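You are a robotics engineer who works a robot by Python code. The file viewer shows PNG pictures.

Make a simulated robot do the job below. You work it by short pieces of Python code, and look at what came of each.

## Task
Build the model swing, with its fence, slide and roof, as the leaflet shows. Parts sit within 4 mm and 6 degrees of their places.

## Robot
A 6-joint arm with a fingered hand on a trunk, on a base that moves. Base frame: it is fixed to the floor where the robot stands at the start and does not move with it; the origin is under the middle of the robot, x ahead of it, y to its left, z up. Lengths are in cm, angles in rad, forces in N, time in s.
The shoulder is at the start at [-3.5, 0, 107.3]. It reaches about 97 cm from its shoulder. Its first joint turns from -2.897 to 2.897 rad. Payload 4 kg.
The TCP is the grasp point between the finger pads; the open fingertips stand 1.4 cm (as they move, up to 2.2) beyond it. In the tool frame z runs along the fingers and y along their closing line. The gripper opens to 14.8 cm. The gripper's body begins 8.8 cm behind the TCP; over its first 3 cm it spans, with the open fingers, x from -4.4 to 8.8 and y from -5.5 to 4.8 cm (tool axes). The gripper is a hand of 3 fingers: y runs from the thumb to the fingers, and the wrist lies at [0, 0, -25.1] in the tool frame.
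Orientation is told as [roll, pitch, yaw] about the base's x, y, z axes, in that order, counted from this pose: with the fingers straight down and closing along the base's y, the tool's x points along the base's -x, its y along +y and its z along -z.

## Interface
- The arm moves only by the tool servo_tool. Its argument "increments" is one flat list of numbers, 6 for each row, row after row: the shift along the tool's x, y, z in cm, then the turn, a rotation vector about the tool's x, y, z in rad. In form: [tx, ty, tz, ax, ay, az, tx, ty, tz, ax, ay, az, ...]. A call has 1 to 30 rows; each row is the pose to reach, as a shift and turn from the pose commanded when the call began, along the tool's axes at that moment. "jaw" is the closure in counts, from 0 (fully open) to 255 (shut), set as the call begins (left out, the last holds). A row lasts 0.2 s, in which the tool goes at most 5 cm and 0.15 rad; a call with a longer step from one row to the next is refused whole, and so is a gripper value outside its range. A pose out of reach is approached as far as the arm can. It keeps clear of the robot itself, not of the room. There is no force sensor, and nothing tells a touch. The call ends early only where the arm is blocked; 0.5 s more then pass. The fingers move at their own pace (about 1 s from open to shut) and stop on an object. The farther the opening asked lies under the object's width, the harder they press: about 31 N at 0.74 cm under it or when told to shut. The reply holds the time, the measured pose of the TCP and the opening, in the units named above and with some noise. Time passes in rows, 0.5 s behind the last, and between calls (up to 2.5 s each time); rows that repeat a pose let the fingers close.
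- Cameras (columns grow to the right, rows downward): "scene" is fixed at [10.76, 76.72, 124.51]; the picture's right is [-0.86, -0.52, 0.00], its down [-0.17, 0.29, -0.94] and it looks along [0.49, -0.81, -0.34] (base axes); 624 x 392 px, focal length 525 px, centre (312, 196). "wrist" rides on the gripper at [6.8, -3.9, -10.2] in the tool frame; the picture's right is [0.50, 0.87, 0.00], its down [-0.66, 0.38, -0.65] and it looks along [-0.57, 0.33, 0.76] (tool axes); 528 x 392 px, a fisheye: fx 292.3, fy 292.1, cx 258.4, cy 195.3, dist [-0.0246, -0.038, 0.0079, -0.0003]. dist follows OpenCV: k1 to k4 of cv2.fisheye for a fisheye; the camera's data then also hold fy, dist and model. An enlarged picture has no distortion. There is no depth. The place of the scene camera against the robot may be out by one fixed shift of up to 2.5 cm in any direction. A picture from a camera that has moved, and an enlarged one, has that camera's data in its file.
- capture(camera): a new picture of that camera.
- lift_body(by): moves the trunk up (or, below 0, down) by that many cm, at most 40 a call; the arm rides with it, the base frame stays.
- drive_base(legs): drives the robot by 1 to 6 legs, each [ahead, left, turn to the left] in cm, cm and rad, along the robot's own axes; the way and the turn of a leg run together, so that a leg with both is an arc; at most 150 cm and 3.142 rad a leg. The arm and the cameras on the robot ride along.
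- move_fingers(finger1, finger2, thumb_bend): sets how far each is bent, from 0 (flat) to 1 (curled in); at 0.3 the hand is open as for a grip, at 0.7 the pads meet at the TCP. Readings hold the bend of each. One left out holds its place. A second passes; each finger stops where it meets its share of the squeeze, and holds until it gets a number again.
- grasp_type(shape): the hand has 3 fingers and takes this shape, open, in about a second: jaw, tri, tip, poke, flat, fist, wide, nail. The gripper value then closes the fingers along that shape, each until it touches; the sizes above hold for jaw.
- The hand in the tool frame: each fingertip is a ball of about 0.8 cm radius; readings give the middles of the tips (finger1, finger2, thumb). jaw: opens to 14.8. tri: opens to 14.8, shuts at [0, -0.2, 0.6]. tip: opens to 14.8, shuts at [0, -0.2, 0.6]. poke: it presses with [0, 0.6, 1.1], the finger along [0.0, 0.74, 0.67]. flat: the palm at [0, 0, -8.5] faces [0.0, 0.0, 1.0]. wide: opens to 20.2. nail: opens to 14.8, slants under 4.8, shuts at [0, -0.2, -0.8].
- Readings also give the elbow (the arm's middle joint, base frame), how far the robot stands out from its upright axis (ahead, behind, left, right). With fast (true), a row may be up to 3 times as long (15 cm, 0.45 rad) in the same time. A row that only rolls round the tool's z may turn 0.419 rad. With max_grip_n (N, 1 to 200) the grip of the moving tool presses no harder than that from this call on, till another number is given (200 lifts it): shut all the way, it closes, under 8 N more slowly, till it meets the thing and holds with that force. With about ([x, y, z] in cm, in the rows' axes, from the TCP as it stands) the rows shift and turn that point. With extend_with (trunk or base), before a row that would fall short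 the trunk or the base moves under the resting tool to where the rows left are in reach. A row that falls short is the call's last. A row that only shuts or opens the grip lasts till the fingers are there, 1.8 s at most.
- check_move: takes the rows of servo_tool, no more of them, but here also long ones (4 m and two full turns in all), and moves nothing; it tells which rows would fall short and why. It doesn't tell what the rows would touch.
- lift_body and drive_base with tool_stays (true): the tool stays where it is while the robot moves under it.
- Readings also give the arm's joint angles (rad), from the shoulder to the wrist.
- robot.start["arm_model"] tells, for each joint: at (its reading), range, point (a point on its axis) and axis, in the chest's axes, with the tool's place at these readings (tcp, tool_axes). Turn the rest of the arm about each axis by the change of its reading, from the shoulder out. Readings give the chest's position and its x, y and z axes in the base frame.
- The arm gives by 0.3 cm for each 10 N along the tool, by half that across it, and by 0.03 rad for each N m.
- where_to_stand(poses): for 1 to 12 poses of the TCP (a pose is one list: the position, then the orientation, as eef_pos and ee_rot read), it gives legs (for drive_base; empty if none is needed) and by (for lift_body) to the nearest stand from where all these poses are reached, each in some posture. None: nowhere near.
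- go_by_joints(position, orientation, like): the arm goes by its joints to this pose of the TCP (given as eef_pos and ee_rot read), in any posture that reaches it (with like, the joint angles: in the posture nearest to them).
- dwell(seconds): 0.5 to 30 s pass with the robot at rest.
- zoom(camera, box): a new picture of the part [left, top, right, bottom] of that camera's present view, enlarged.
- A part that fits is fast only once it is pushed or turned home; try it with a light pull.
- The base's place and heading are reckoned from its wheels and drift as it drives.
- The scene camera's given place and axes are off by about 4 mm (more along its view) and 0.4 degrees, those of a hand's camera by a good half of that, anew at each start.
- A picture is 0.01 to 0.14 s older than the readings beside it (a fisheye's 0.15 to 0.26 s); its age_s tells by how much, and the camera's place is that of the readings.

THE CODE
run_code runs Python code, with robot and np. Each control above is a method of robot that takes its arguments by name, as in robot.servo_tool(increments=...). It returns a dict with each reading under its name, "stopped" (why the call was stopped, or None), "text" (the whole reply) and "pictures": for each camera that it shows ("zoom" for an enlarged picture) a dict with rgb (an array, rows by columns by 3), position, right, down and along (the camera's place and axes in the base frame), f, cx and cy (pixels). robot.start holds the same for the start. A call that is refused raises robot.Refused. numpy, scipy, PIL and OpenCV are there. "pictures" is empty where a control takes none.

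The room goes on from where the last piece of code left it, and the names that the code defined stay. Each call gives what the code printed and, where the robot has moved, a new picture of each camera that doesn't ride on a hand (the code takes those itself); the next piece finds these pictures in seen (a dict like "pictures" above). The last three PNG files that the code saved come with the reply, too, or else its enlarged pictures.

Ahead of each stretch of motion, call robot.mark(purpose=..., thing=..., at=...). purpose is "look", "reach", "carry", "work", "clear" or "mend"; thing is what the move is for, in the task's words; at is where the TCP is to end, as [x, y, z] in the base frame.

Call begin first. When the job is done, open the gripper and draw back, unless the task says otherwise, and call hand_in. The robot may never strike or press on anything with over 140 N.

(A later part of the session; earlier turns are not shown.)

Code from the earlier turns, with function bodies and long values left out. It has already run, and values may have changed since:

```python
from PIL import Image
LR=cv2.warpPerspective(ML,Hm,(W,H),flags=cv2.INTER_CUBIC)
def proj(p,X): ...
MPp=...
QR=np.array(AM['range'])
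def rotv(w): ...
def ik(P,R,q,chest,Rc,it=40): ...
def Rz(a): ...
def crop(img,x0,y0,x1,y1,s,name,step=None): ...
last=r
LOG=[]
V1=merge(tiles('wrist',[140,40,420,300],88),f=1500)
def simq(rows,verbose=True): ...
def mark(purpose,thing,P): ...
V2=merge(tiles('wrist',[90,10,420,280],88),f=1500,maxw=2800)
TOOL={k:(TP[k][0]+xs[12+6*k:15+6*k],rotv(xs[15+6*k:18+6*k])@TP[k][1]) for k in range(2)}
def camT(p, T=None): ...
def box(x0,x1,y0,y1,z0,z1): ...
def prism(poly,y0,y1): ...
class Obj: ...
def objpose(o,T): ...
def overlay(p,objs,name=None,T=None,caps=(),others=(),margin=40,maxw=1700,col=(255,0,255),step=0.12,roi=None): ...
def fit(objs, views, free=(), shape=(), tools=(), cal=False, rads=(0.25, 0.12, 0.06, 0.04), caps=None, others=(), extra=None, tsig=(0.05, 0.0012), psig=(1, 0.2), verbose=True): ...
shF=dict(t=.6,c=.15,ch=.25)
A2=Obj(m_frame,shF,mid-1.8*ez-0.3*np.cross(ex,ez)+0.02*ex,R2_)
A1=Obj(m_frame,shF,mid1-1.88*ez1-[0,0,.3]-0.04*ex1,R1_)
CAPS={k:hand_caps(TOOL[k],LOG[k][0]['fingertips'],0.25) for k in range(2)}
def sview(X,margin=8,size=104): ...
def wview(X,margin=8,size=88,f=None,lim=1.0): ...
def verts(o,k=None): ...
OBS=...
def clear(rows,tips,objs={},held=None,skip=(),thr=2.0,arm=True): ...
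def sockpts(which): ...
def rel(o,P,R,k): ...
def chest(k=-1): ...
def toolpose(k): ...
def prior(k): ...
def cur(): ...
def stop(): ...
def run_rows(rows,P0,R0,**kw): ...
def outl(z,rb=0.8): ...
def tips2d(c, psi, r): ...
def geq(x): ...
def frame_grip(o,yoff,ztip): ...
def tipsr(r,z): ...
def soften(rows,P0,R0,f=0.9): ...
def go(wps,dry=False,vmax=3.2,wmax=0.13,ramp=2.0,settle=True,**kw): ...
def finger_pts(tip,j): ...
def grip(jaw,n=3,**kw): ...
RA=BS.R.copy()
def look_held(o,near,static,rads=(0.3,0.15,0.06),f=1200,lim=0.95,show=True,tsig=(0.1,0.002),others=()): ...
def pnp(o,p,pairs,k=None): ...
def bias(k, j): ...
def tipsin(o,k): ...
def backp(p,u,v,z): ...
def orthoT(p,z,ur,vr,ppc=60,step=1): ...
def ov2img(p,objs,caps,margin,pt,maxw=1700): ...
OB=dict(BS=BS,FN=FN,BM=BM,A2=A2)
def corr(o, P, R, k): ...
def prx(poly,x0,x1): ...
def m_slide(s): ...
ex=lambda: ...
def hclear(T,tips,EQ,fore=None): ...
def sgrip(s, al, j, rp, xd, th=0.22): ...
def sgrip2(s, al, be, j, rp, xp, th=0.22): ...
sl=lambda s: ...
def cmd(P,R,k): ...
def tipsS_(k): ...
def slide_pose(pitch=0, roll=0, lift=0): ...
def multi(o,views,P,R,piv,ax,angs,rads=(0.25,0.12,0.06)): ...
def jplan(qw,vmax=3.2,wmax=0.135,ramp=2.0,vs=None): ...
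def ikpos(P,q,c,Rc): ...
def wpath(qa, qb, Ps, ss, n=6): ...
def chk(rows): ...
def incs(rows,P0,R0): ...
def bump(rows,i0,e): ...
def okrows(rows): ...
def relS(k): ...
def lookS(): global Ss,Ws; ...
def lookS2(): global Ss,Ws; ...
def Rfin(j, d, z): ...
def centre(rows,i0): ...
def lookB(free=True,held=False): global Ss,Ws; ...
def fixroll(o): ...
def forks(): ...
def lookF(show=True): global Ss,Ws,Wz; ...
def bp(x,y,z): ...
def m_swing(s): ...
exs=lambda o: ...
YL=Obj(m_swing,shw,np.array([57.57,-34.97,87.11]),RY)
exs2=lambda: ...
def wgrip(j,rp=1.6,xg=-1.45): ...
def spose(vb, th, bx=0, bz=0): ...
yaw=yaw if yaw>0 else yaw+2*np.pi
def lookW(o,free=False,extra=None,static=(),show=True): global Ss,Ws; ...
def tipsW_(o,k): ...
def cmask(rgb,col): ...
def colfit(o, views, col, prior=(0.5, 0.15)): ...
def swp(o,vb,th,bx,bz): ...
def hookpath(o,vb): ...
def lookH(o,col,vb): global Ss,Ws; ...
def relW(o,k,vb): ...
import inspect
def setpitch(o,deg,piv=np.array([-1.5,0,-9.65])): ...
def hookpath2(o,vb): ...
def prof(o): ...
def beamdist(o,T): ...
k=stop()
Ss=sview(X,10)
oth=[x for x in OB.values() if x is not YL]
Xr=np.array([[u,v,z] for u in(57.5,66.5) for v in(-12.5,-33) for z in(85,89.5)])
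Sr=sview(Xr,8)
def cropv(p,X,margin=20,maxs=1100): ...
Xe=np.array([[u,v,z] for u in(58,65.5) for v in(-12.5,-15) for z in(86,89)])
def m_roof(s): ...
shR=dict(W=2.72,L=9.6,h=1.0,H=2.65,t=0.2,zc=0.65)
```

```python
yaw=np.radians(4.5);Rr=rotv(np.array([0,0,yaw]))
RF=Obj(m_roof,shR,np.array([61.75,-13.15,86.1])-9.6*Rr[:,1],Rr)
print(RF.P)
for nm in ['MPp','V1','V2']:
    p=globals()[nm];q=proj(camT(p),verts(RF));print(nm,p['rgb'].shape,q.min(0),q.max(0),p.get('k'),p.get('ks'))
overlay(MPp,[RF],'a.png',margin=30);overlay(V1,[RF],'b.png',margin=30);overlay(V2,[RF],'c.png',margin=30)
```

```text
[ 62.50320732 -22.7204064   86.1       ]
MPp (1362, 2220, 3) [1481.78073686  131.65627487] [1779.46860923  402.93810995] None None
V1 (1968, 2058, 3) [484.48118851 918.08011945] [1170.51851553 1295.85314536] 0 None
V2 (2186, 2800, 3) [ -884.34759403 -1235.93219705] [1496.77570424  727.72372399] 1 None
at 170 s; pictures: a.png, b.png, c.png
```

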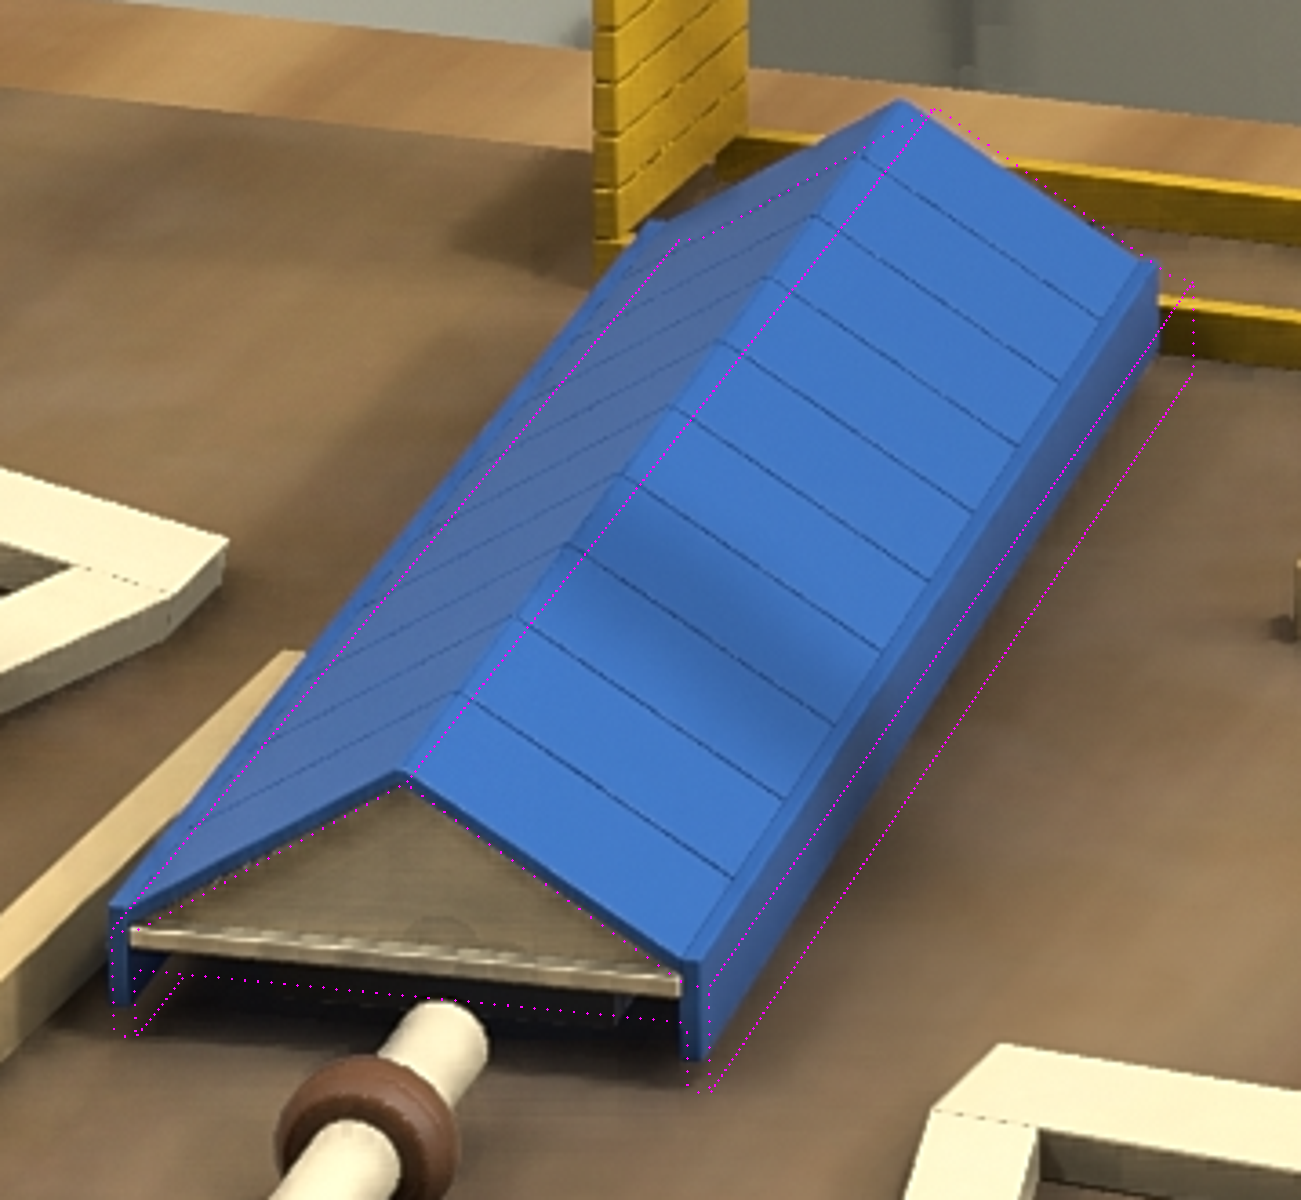

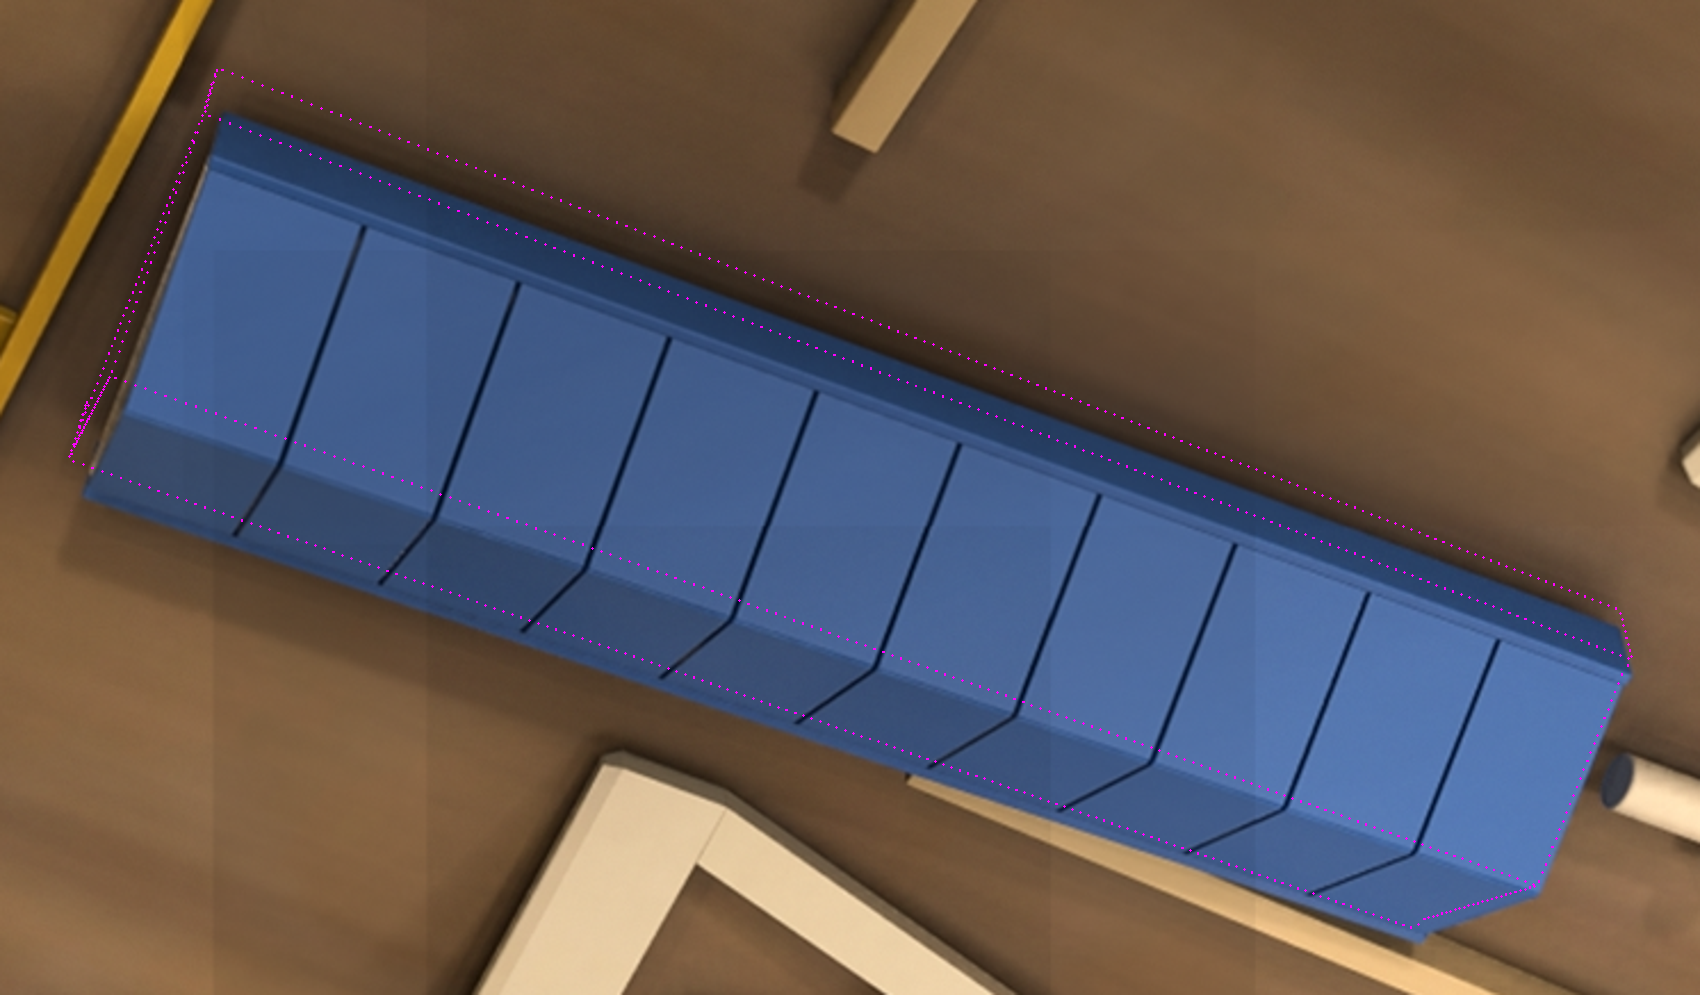

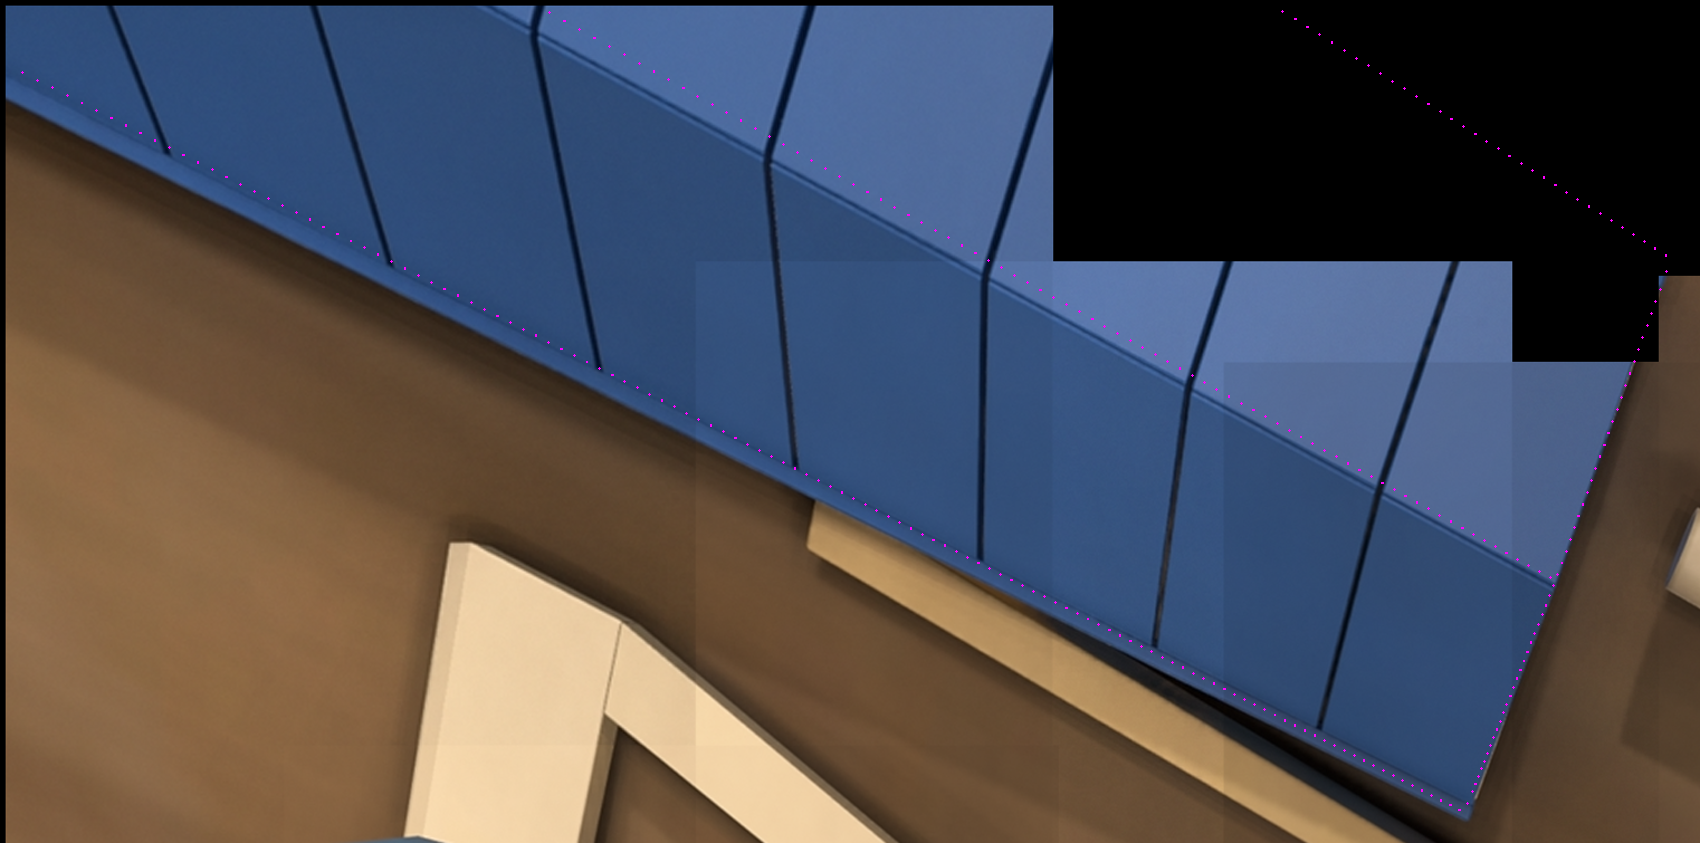

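```python
def m_roof(s):
    W=s['W'];L=s['L'];h=s['h'];H=s['H'];t=s['t']
    return [box(-W,-W+t,-L,L,s['ze'],h),box(W-t,W,-L,L,s['ze'],h),prism([(-W+t,s['zc']),(W-t,s['zc']),(W-t,s['hs']),(0,H),(-W+t,s['hs'])],-L,L)]
shR=dict(W=2.72,L=9.5,h=1.25,H=2.72,t=0.2,zc=0.9,ze=0.3,hs=1.2)
yaw=np.radians(5.5);Rr=rotv(np.array([0,0,yaw]))
RF=Obj(m_roof,shR,np.array([61.8,-13.15,86.1])-9.5*Rr[:,1],Rr)
ex=lambda:[(RF.P[2]-86.1)/0.005,RF.R[2,0]/0.002,RF.R[2,1]/0.001]
fit([RF],[MPp,V1,V2,Sr],free=[RF],shape=[(shR,n) for n in shR],rads=(0.3,0.2,0.1,0.06,0.04),caps=CAPS,extra=ex)
overlay(MPp,[RF],'a.png',margin=30);overlay(V1,[RF],'b.png',margin=30)
im=np.asarray(cropv(MPp,Xe,15)).astype(float);Image.fromarray((255*(np.clip(im/110,0,1))**0.6).astype(np.uint8)).save('c.png')
```

```text
fit: [(530, 0.002), (529, 0.002), (175, 0.006), (519, 0.002)]
 obj [ 62.66 -22.58  86.1 ] axes [[0.996, 0.092, 0.002], [-0.092, 0.996, -0.001], [-0.002, 0.0, 1.0]] sd [0.004 0.004 0.005 0.    0.001 0.   ]
 shape {'W0': np.float64(2.701), 'L1': np.float64(9.486), 'h2': np.float64(1.263), 'H3': np.float64(2.771), 't4': np.float64(-0.0), 'zc5': np.float64(0.891), 'ze6': np.float64(0.323), 'hs7': np.float64(1.166)}
1429 261 1708 435 3.942652329749104
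at 170 s; pictures: a.png, b.png, c.png
```

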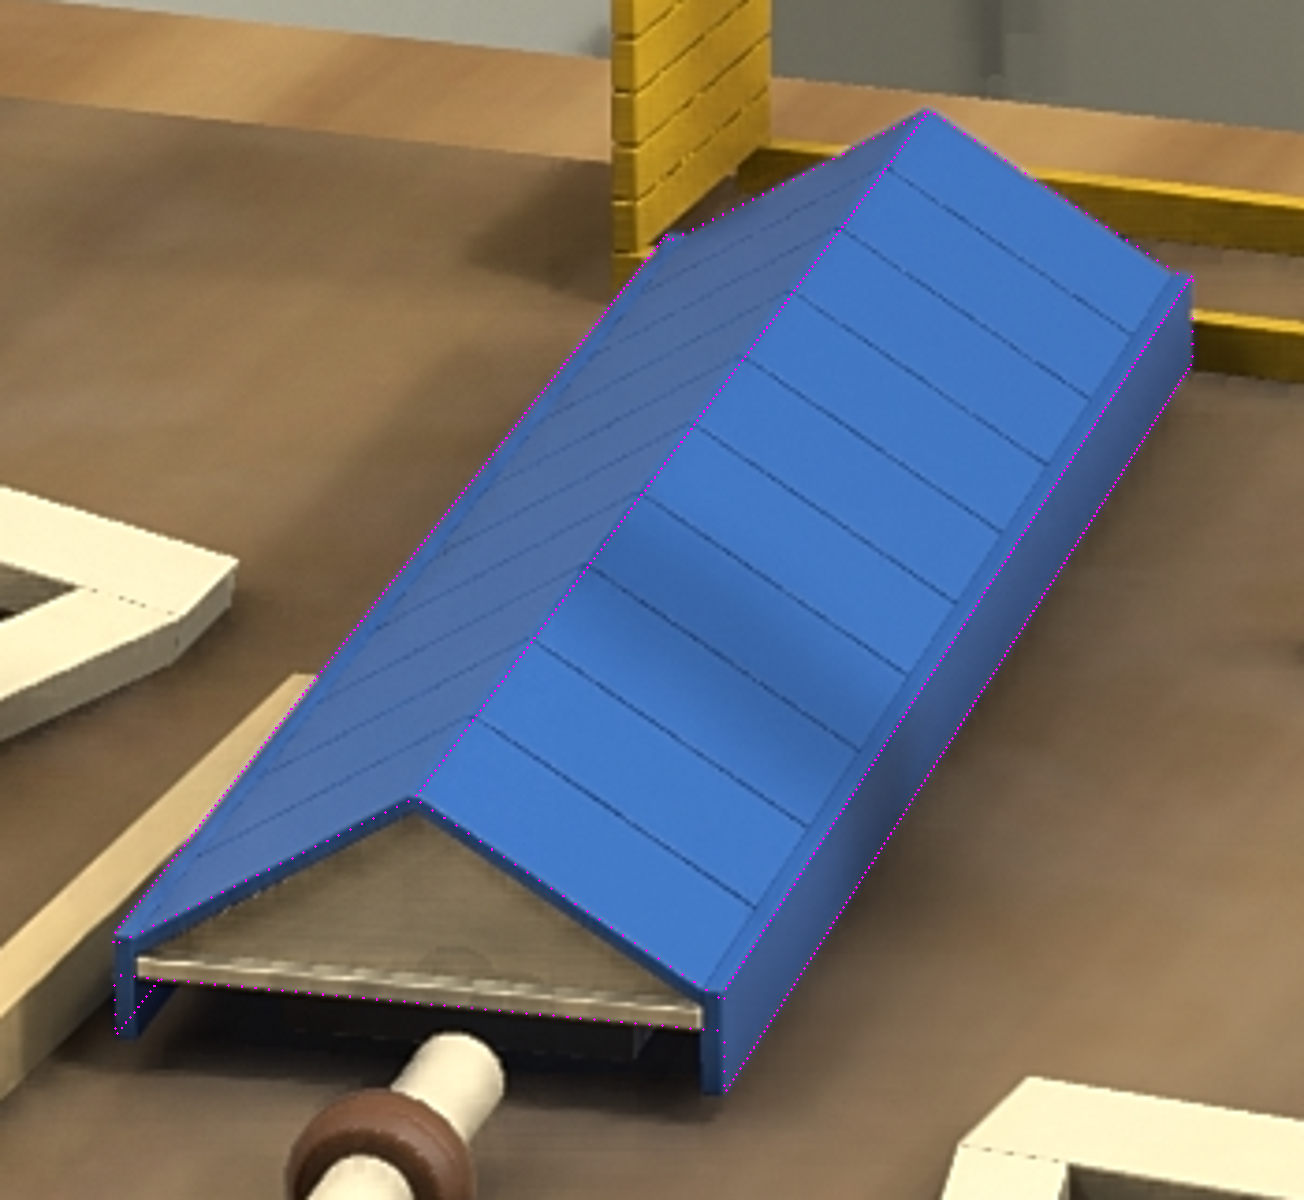

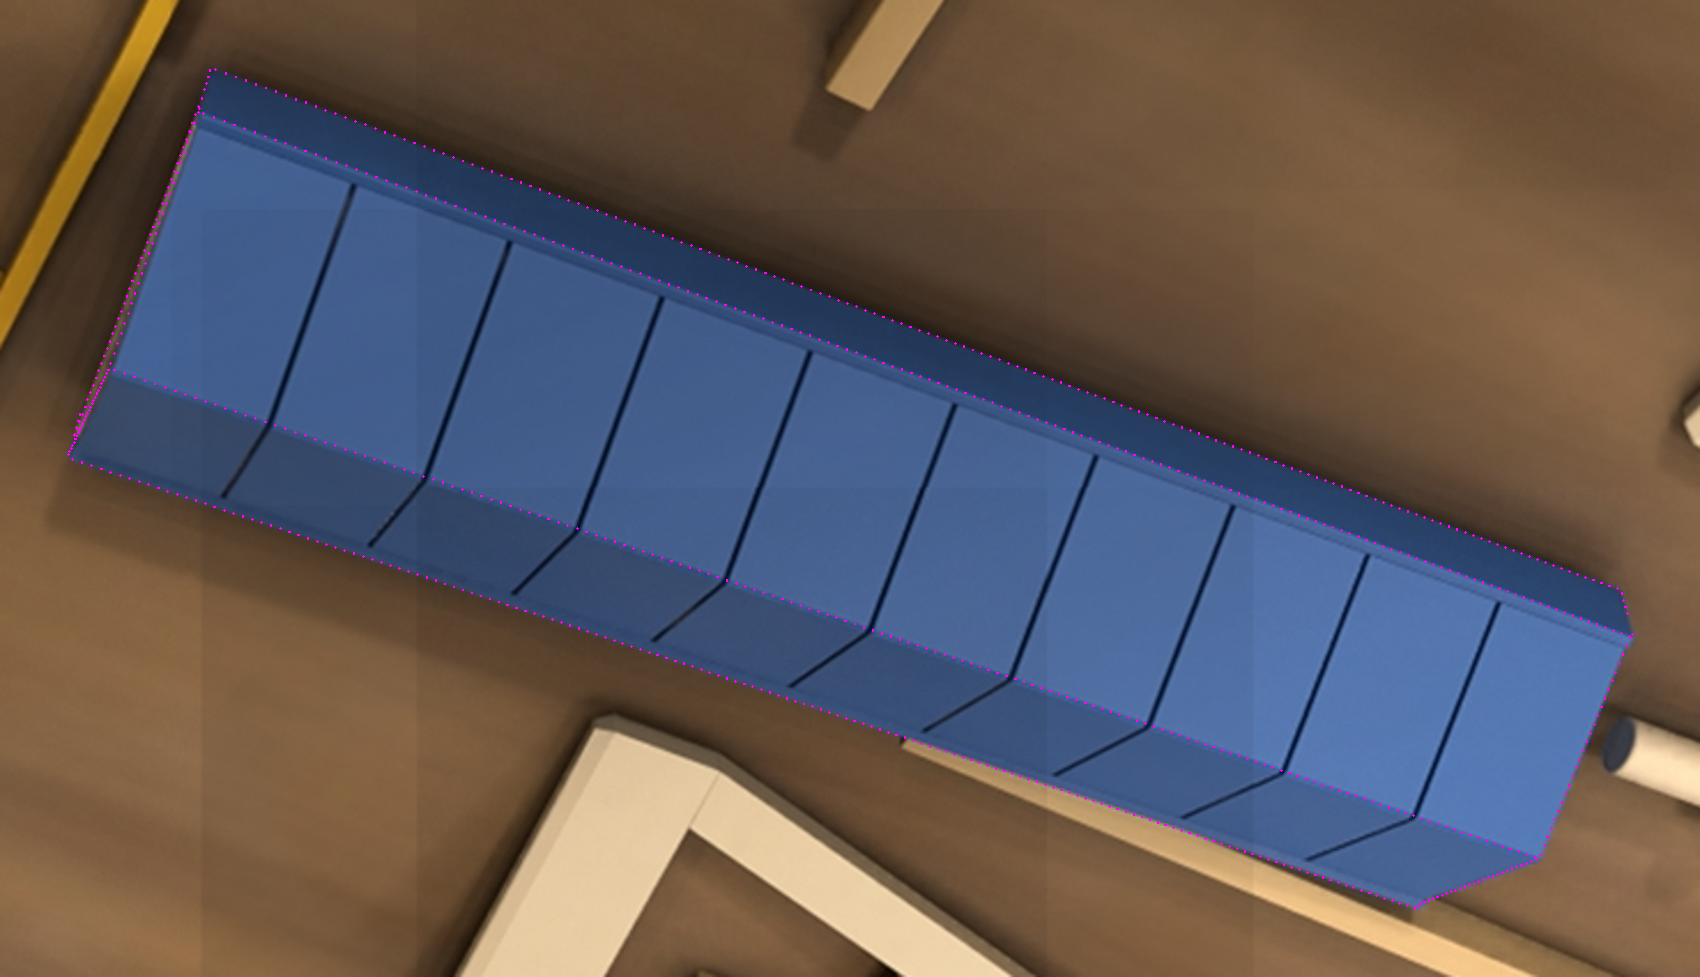

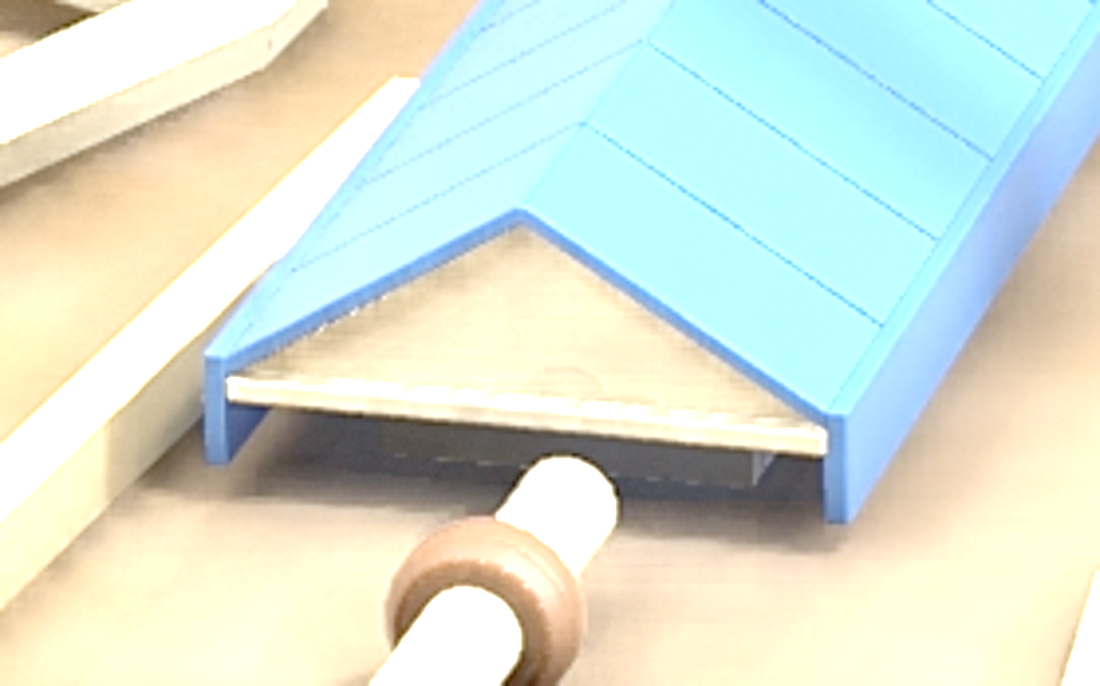

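```python
shR.update(t=0.18,hs=1.26)
fit([RF],[MPp,V1,V2,Sr],free=[RF],shape=[(shR,n) for n in ('W','L','h','H','zc','ze','hs')],rads=(0.08,0.05,0.04),caps=CAPS,extra=ex)
cam=camT(MPp)
for px in[(755,487),(385,455),(775,455)]:
    x=1429+px[0]/3.94265;y=261+px[1]/3.94265
    d=cam['along']+cam['right']*(x-cam['cx'])/cam['f']+cam['down']*(y-cam['cy'])/cam['f']
    X=cam['position']+d*(86.1-cam['position'][2])/d[2];print(px,(RF.R.T@(X-RF.P)).round(2))
print(shF)
for o in(A1,A2):
    V=verts(o);t=V[V[:,2]>V[:,2].max()-0.05];print(t.round(2),t.mean(0).round(2))
print(OBS.keys())
for n in OBS:
    for V in OBS[n]: print(n,np.min(V,0).round(2),np.max(V,0).round(2))
```

```text
fit: [(386, 0.003), (383, 0.003), (117, 0.01), (371, 0.003)]
 obj [ 62.66 -22.58  86.1 ] axes [[0.996, 0.092, 0.003], [-0.092, 0.996, -0.001], [-0.003, 0.0, 1.0]] sd [0.004 0.004 0.005 0.    0.001 0.   ]
 shape {'W0': np.float64(2.699), 'L1': np.float64(9.488), 'h2': np.float64(1.268), 'H3': np.float64(2.778), 'zc4': np.float64(0.892), 'ze5': np.float64(0.326), 'hs6': np.float64(1.262)}
(755, 487) [-1.58  8.25  0.01]
(385, 455) [1.55 8.29 0.  ]
(775, 455) [-1.57  7.56  0.01]
{'t': np.float64(0.4751929420220235), 'c': 0.15, 'ch': 0.25}
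[[ 68.28  13.54 102.89]
 [ 67.98  13.54 102.89]
 [ 68.28  14.01 102.89]
 [ 67.98  14.01 102.89]
 [ 69.78  13.54 102.9 ]
 [ 70.08  13.54 102.9 ]
 [ 69.78  14.01 102.89]
 [ 70.08  14.02 102.89]] [ 69.03  13.78 102.89]
[[ 68.3   28.41 102.87]
 [ 68.    28.41 102.87]
 [ 68.29  28.89 102.87]
 [ 67.99  28.89 102.87]
 [ 69.8   28.42 102.87]
 [ 70.1   28.42 102.87]
 [ 69.79  28.89 102.87]
 [ 70.09  28.89 102.87]] [ 69.04  28.65 102.87]
dict_keys(['tray', 'table', 'plate', 'leaflet', 'roof', 'vblocks', 'rails', 'stop'])
tray [ 48.1 -37.3  84. ] [76.1  34.2  86.08]
table [ 47.7 -41.   60. ] [96.  42.  84.9]
plate [62.5   1.05 86.  ] [75.6  31.1  87.21]
leaflet [ 78.2 -34.5  85. ] [ 94.86   8.3  113.  ]
roof [ 58.3 -32.5  86. ] [ 65.7  -13.    88.85]
vblocks [56.2 24.3 86. ] [58.8 25.6 87.7]
vblocks [56.2 17.  86. ] [58.8 18.3 87.7]
rails [ 71.5 -20.5  86. ] [72.2 -1.5 86.9]
rails [ 64.9 -20.5  86. ] [65.6 -1.5 86.9]
stop [61.8  0.3 86. ] [64.8  1.1 86.9]
stop [61.8  1.1 86. ] [62.6  3.3 86.9]
at 170 s; pictures: none, as the robot has not moved
```

```python
def m_roof(s):
    W=s['W'];L=s['L'];h=s['h'];H=s['H'];t=s['t']
    return [box(-W,-W+t,-L,L,s['ze'],h),box(W-t,W,-L,L,s['ze'],h),prism([(-W+t,s['zc']),(W-t,s['zc']),(W-t,s['hs']),(0,H),(-W+t,s['hs'])],-L,L)]+[box(-1.57,1.57,y-.77,y+.77,0,s['zc']) for y in(-7.5,7.5)]
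RF.fn=m_roof
qn=np.array(LOG[k][0]['joints'] if 'joints' in LOG[k][0] else 0);print(LOG[k][0].keys())
orthoT(V2,86.8,(62,68),(-24,-12),80).save('a.png')
```

```text
dict_keys(['stopped', 't', 'eef_pos', 'ee_rot', 'width', 'shape', 'bend', 'fingertips', 'joint angles', 'elbow', "joints allow a turn about the tool's z of", 'trunk travel left (down, up)', 'robot x, y, heading', 'stands out', 'chest position', 'chest axes'])
at 170 s; pictures: a.png
```

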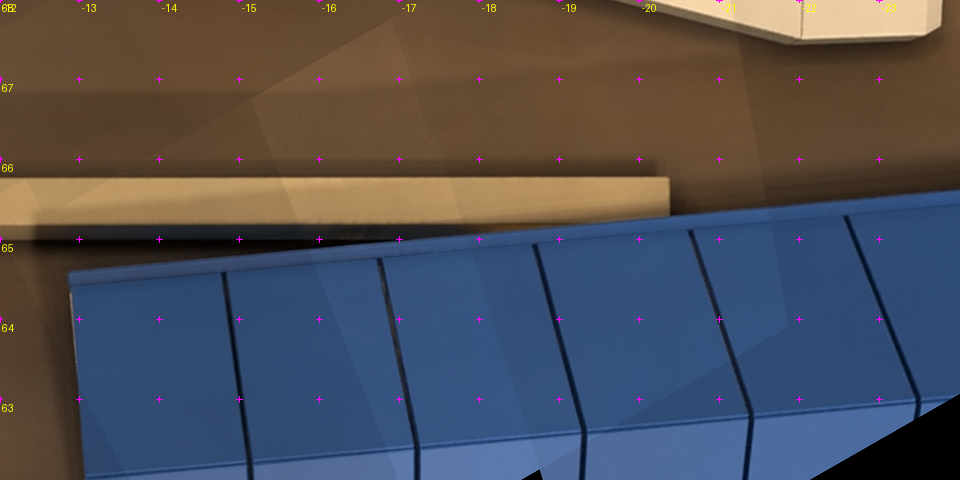

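```python
PRf=np.array([69.04,21.21,102.88-shR['zc']])
def rgrip(P,R,j,off=1.3,zc=1.02,dy=0):
    Rt_=Rfin(j,R[:,0],-R[:,2]);return P-off*R[:,0]+dy*R[:,1]+(zc+0.58)*R[:,2],Rt_
qa=np.array(last['joint angles']);c0,Rc0=chest();print(qa.round(2),QR.round(2).tolist())
Rr=rotv(np.array([0,0,np.arctan2(RF.R[1,0],RF.R[0,0])]))
for j in range(3):
    Tg=rgrip(RF.P,Rr,j);Tp_=rgrip(PRf,RA,j)
    for q5 in(-2.3,-1.0,0,1.):
      for q7 in(-2,0,2):
        q=qa.copy();q[4]=q5;q[6]=q7
        qg,e=ik(*Tg,q,c0,Rc0);qp,e2=ik(*Tp_,qg,c0,Rc0)
        if e<0.05: print(j,q5,q7,qg.round(2),qp.round(2),round(e2,2))
```

```text
[-0.83  0.69  0.    2.09 -2.27  1.26 -0.27] [[-2.86, 2.86], [-1.47, 2.06], [0.0, 0.0], [0.03, 2.57], [-2.86, 2.86], [-2.01, 2.01], [-3.0, 3.0]]
0 -2.3 -2 [ 0.3   0.53  0.    1.64 -3.07 -0.81 -2.53] [-0.48  0.67  0.    0.89 -3.22 -1.42 -1.61] 0.0
0 -2.3 0 [ 0.3   0.53  0.    1.64 -6.21  0.81  0.61] [-0.48  0.67  0.    0.89 -6.36  1.42  1.53] 0.0
0 -2.3 2 [0.3  0.53 0.   1.64 0.07 0.81 0.61] [-0.48  0.67  0.    0.89 -0.08  1.42  1.53] 0.0
0 -1.0 -2 [ 0.3   0.53  0.    1.64  0.07  0.81 -5.67] [-0.48  0.67  0.    0.89 -0.08  1.42 -4.75] 0.0
0 -1.0 0 [0.3  0.53 0.   1.64 0.07 0.81 0.61] [-0.48  0.67  0.    0.89 -0.08  1.42  1.53] 0.0
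0 -1.0 2 [0.3  0.53 0.   1.64 0.07 0.81 0.61] [-0.48  0.67  0.    0.89 -0.08  1.42  1.53] 0.0
0 0 -2 [ 0.3   0.53  0.    1.64  0.07  0.81 -5.67] [-0.48  0.67  0.    0.89 -0.08  1.42 -4.75] 0.0
0 0 0 [0.3  0.53 0.   1.64 0.07 0.81 0.61] [-0.48  0.67  0.    0.89 -0.08  1.42  1.53] 0.0
0 0 2 [0.3  0.53 0.   1.64 0.07 0.81 0.61] [-0.48  0.67  0.    0.89 -0.08  1.42  1.53] 0.0
0 1.0 -2 [0.3  0.53 0.   1.64 0.07 0.81 0.61] [-0.48  0.67  0.    0.89 -0.08  1.42  1.53] 0.0
0 1.0 0 [0.3  0.53 0.   1.64 0.07 0.81 0.61] [-0.48  0.67  0.    0.89 -0.08  1.42  1.53] 0.0
0 1.0 2 [0.3  0.53 0.   1.64 0.07 0.81 0.61] [-0.48  0.67  0.    0.89 -0.08  1.42  1.53] 0.0
1 -2.3 -2 [ 0.3   0.53  0.    1.64 -6.21  0.81 -1.49] [-0.48  0.67  0.    0.89 -6.36  1.42 -0.56] 0.0
1 -2.3 0 [ 0.3   0.53  0.    1.64  0.07  0.81 -1.49] [-0.48  0.67  0.    0.89 -0.08  1.42 -0.56] 0.0
1 -2.3 2 [ 0.3   0.53  0.    1.64 -3.07 -0.81  1.66] [-0.48  0.67  0.    0.89 -3.22 -1.42  2.58] 0.0
1 -1.0 -2 [ 0.3   0.53  0.    1.64  0.07  0.81 -1.49] [-0.48  0.67  0.    0.89 -0.08  1.42 -0.56] 0.0
1 -1.0 0 [ 0.3   0.53  0.    1.64  0.07  0.81 -1.49] [-0.48  0.67  0.    0.89 -0.08  1.42 -0.56] 0.0
1 -1.0 2 [ 0.3   0.53  0.    1.64  0.07  0.81 -1.49] [-0.48  0.67  0.    0.89 -0.08  1.42 -0.56] 0.0
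1 0 -2 [ 0.3   0.53  0.    1.64  0.07  0.81 -1.49] [-0.48  0.67  0.    0.89 -0.08  1.42 -0.56] 0.0
1 0 0 [ 0.3   0.53  0.    1.64  0.07  0.81 -1.49] [-0.48  0.67  0.    0.89 -0.08  1.42 -0.56] 0.0
1 0 2 [ 0.3   0.53  0.    1.64  0.07  0.81 -1.49] [-0.48  0.67  0.    0.89 -0.08  1.42 -0.56] 0.0
1 1.0 -2 [ 0.3   0.53  0.    1.64  0.07  0.81 -1.49] [-0.48  0.67  0.    0.89 -0.08  1.42 -0.56] 0.0
1 1.0 0 [ 0.3   0.53  0.    1.64  0.07  0.81 -1.49] [-0.48  0.67  0.    0.89 -0.08  1.42 -0.56] 0.0
1 1.0 2 [ 0.3   0.53  0.    1.64  0.07  0.81 -1.49] [-0.48  0.67  0.    0.89 -0.08  1.42 -0.56] 0.0
2 -2.3 -2 [ 0.3   0.53  0.    1.64  0.07  0.81 -3.58] [-0.48  0.67  0.    0.89 -0.08  1.42 -2.66] 0.0
2 -2.3 0 [ 0.3   0.53  0.    1.64 -3.07 -0.81 -0.44] [-0.48  0.67  0.    0.89 -3.22 -1.42  0.48] 0.0
2 -2.3 2 [ 0.3   0.53  0.    1.64 -6.21  0.81  2.7 ] [-0.48  0.67  0.    0.89 -6.36  1.42  3.63] 0.0
2 -1.0 -2 [ 0.3   0.53  0.    1.64  0.07  0.81 -3.58] [-0.48  0.67  0.    0.89 -0.08  1.42 -2.66] 0.0
2 -1.0 0 [ 0.3   0.53  0.    1.64  0.07  0.81 -3.58] [-0.48  0.67  0.    0.89 -0.08  1.42 -2.66] 0.0
2 -1.0 2 [0.3  0.53 0.   1.64 0.07 0.81 2.7 ] [-0.48  0.67  0.    0.89 -0.08  1.42  3.63] 0.0
2 0 -2 [ 0.3   0.53  0.    1.64  0.07  0.81 -3.58] [-0.48  0.67  0.    0.89 -0.08  1.42 -2.66] 0.0
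2 0 0 [ 0.3   0.53  0.    1.64  0.07  0.81 -3.58] [-0.48  0.67  0.    0.89 -0.08  1.42 -2.66] 0.0
2 0 2 [0.3  0.53 0.   1.64 0.07 0.81 2.7 ] [-0.48  0.67  0.    0.89 -0.08  1.42  3.63] 0.0
2 1.0 -2 [ 0.3   0.53  0.    1.64  0.07  0.81 -3.58] [-0.48  0.67  0.    0.89 -0.08  1.42 -2.66] 0.0
2 1.0 0 [0.3  0.53 0.   1.64 0.07 0.81 2.7 ] [-0.48  0.67  0.    0.89 -0.08  1.42  3.63] 0.0
2 1.0 2 [0.3  0.53 0.   1.64 0.07 0.81 2.7 ] [-0.48  0.67  0.    0.89 -0.08  1.42  3.63] 0.0
at 170 s; pictures: none, as the robot has not moved
```

```python
Tg=rgrip(RF.P,Rr,1);Tpre=(Tg[0]+[0,0,2.6],Tg[1])
q=qa.copy();q[4:]=[0,0.8,-1.5];qb,e=ik(*Tpre,q,c0,Rc0);qhi,e=ik(Tg[0]+[-0.3,0.8,7],Tg[1],qb,c0,Rc0)
P0,R0=cur()
Ps=[P0,(57.5,22.5,95.5),(56.0,10,98),(58.5,-12,98.5),Tg[0]+[-0.3,0.8,7]]
qs=[qa]+wpath(qa,qhi,Ps,[0,0.08,0.35,0.82,1])+[qb]
rows,Qd=jplan(qs,vs=[3.2]*(len(qs)-2)+[1.8],wmax=0.135)
rows=soften(rows[:-1]+[Tpre],P0,R0)
simq(rows)
OBS2=dict(OBS);OBS.pop('roof');OBS['rails'][1]=np.array(box(65.18,65.78,-20.4,-1.5,86,86.9))
OB['RF']=RF
clear([cur()]+rows,tipsr(5.8,0.6),OB,thr=4)
print(okrows(rows));print(np.array([r[0] for r in rows]).round(1).tolist())
clear([Tg],tipsr(5.8,0.6),OB,thr=2);clear([Tg],tipsr(4.67,0.58),OB,thr=2)
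```

```text
rows 26 ikerr 0.00 margins [1.96 1.37 0.38 0.59 0.74 1.52] max dq [0.1  0.06 0.04 0.14 0.03 0.07] qend [ 0.31  0.49  0.    1.63  0.07  0.87 -1.48]
clearance: {('tray', 'hand'): (2.38, 0, 'f0.1'), ('table', 'hand'): (3.56, 0, 'f0.1'), ('plate', 'hand'): (1.27, 0, 'f0.2'), ('vblocks', 'hand'): (0.76, 0, 'f0.1'), ('BS', 'hand'): (1.24, 0, 'f0.2'), ('A2', 'hand'): (3.24, 0, 'f1.2'), ('YL', 'hand'): (3.06, 0, 'f2.2'), ('TL', 'hand'): (3.83, 1, 'f2.2'), ('rails', 'hand'): (2.0, 26, 'f1.2'), ('RF', 'hand'): (1.52, 26, 'f1.2')}
True
[[60.7, 24.4, 92.7], [59.3, 23.6, 94.0], [57.8, 21.8, 95.4], [57.2, 19.3, 96.2], [56.9, 16.4, 96.7], [56.5, 13.8, 97.3], [56.3, 11.2, 97.7], [56.2, 8.9, 98.0], [56.4, 6.6, 98.1], [56.6, 4.4, 98.1], [56.9, 2.3, 98.1], [57.1, 0.1, 98.2], [57.3, -1.9, 98.2], [57.5, -4.0, 98.2], [57.8, -6.1, 98.3], [58.0, -8.3, 98.3], [58.3, -10.6, 98.3], [58.7, -12.8, 98.0], [59.4, -15.5, 97.1], [60.1, -18.1, 96.1], [60.7, -20.6, 95.0], [61.1, -22.0, 93.7], [61.3, -22.4, 91.9], [61.3, -22.6, 90.7], [61.4, -22.7, 90.3], [61.4, -22.7, 90.3]]
clearance: {('tray', 'hand'): (0.22, 0, 'f0.2'), ('table', 'hand'): (1.4, 0, 'f0.2'), ('rails', 'hand'): (0.94, 0, 'f1.2'), ('RF', 'hand'): (0.7, 0, 'f0.2')}
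clearance: {('tray', 'hand'): (0.24, 0, 'f0.2'), ('table', 'hand'): (1.42, 0, 'f0.2'), ('rails', 'hand'): (1.01, 0, 'f1.2'), ('RF', 'hand'): (-0.13, 0, 'f1.2')}
at 170 s; pictures: scene
```

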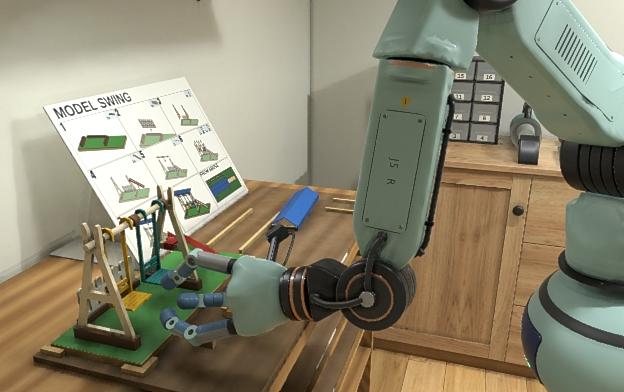

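```python
mark('reach','roof',Tg[0])
run_rows(rows,P0,R0,jaw=82)
k=stop()
Ws=wview(verts(RF),f=1200,lim=0.98,margin=14);Ss=sview(verts(RF),14)
Pb_=RF.P.copy()
fit([RF],[Ws,Ss],tools=[k],rads=(0.3,0.15,0.06),caps=CAPS,tsig=(0.1,0.004),others=[x for x in OB.values() if x is not RF])
overlay(Ws,[RF],'a.png',caps=CAPS[k],margin=100);overlay(Ss,[RF],'b.png',caps=CAPS[k],margin=100)
def tipsR_(k):
    P,R=objpose(RF,TOOL[k])
    for t in LOG[k][0]['fingertips']:
        X=R.T@(TOOL[k][0]+TOOL[k][1]@np.array(t)-P);print('tip',X.round(2),'r %.2f'%np.hypot(t[0],t[1]))
tipsR_(k)
```

```text
t 175.6 at [ 61.3  -22.91  90.36] err [-0.07 -0.21  0.06] [-0.001  0.005 -0.003] w 9.9 bend [0.43, 0.43, 0.44] chest z 107.79
fit: [(231, 0.002), (298, 0.007)]
 tool 77 [ 61.22 -22.84  90.48] [-0.07  0.07  0.12] [ 0.0014 -0.0027 -0.0004]
tip [-4.38  4.96  3.81] r 5.88
tip [ 4.39 -0.2   3.71] r 5.83
tip [-4.31 -5.16  3.8 ] r 5.79
at 176 s; pictures: scene, a.png, b.png
```

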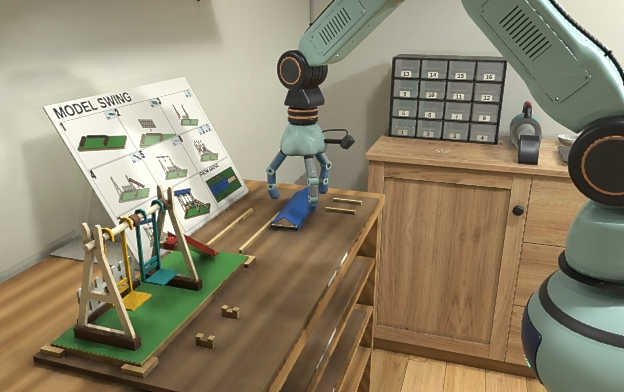

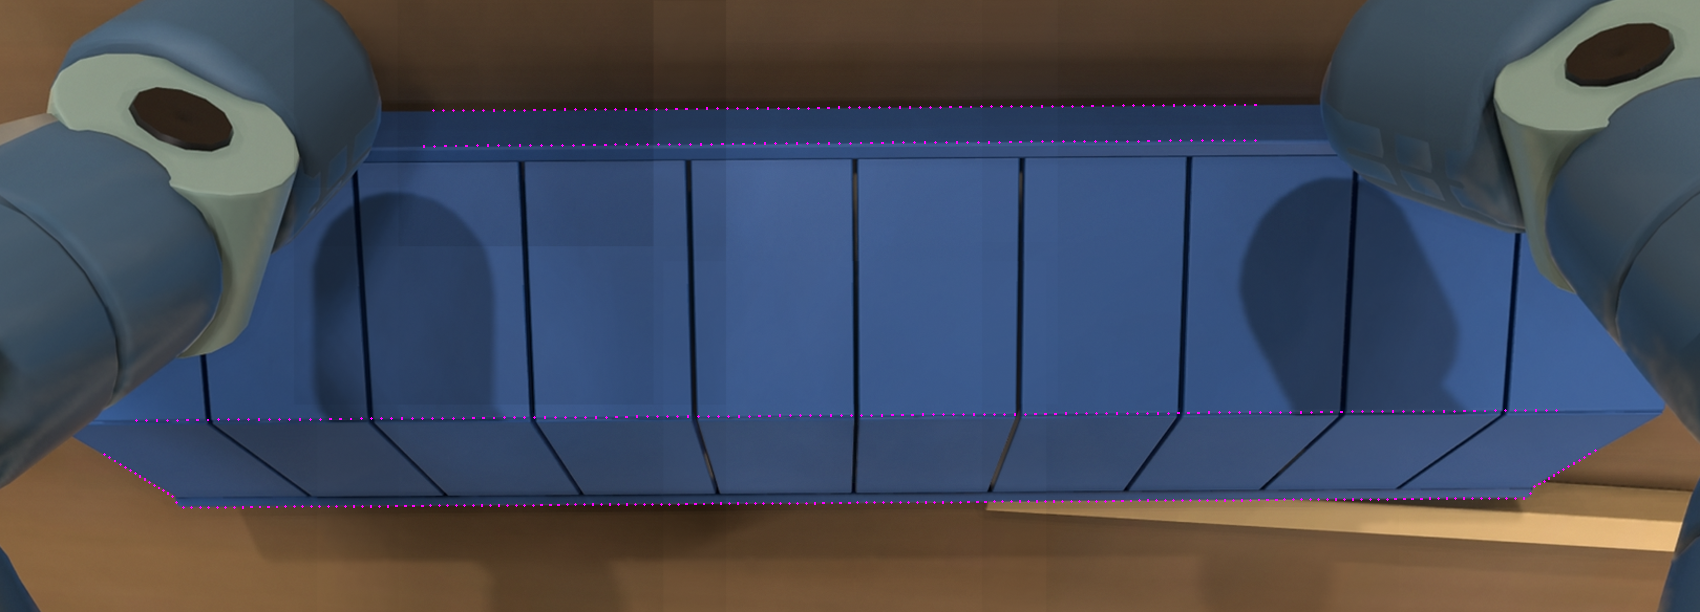

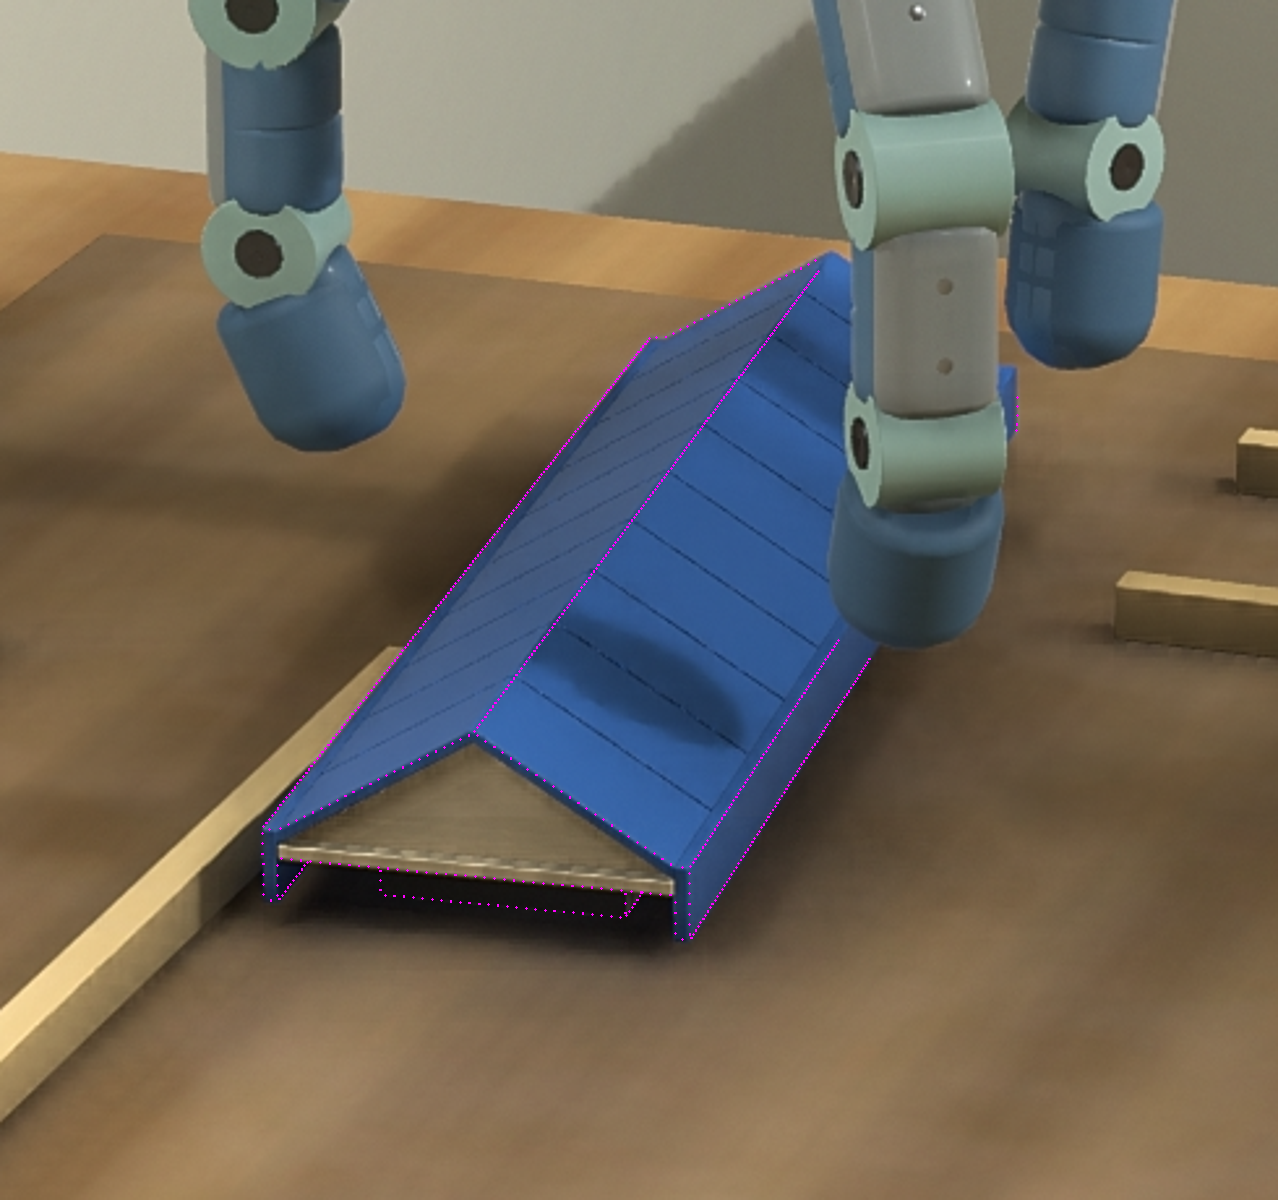

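```python
Tg=rgrip(RF.P,Rr,1,off=1.33,zc=1.02)
Pc,Rc=cmd(*Tg,k)
go([(Pc,Rc,1.0)])
k=stop()
Ws=wview(verts(RF),f=1200,lim=0.98,margin=14);Ss=sview(verts(RF),14)
fit([RF],[Ws,Ss],tools=[k],rads=(0.3,0.15,0.06),caps=CAPS,tsig=(0.1,0.004),others=[x for x in OB.values() if x is not RF])
overlay(Ss,[RF],'b.png',caps=CAPS[k],margin=100);tipsR_(k)
```

```text
rows 6 ikerr 0.00 margins [2.55 1.53 0.92 2.79 1.13 1.52] max dq [0.   0.01 0.01 0.   0.02 0.  ] qend [ 0.3   0.53  0.    1.64  0.07  0.81 -1.49]
t 176.9 at [ 61.35 -22.75  87.65] err [ 0.02 -0.04 -0.05] [ 0.001 -0.002 -0.004] w 9.9 bend [0.43, 0.43, 0.44] chest z 107.79
fit: [(211, 0.002), (263, 0.008)]
 tool 78 [ 61.37 -22.74  87.78] [0.02 0.   0.14] [ 0.0005 -0.0044 -0.0002]
tip [-4.23  5.05  1.08] r 5.88
tip [ 4.53 -0.12  1.07] r 5.83
tip [-4.16 -5.07  1.08] r 5.79
at 177 s; pictures: scene, b.png
```

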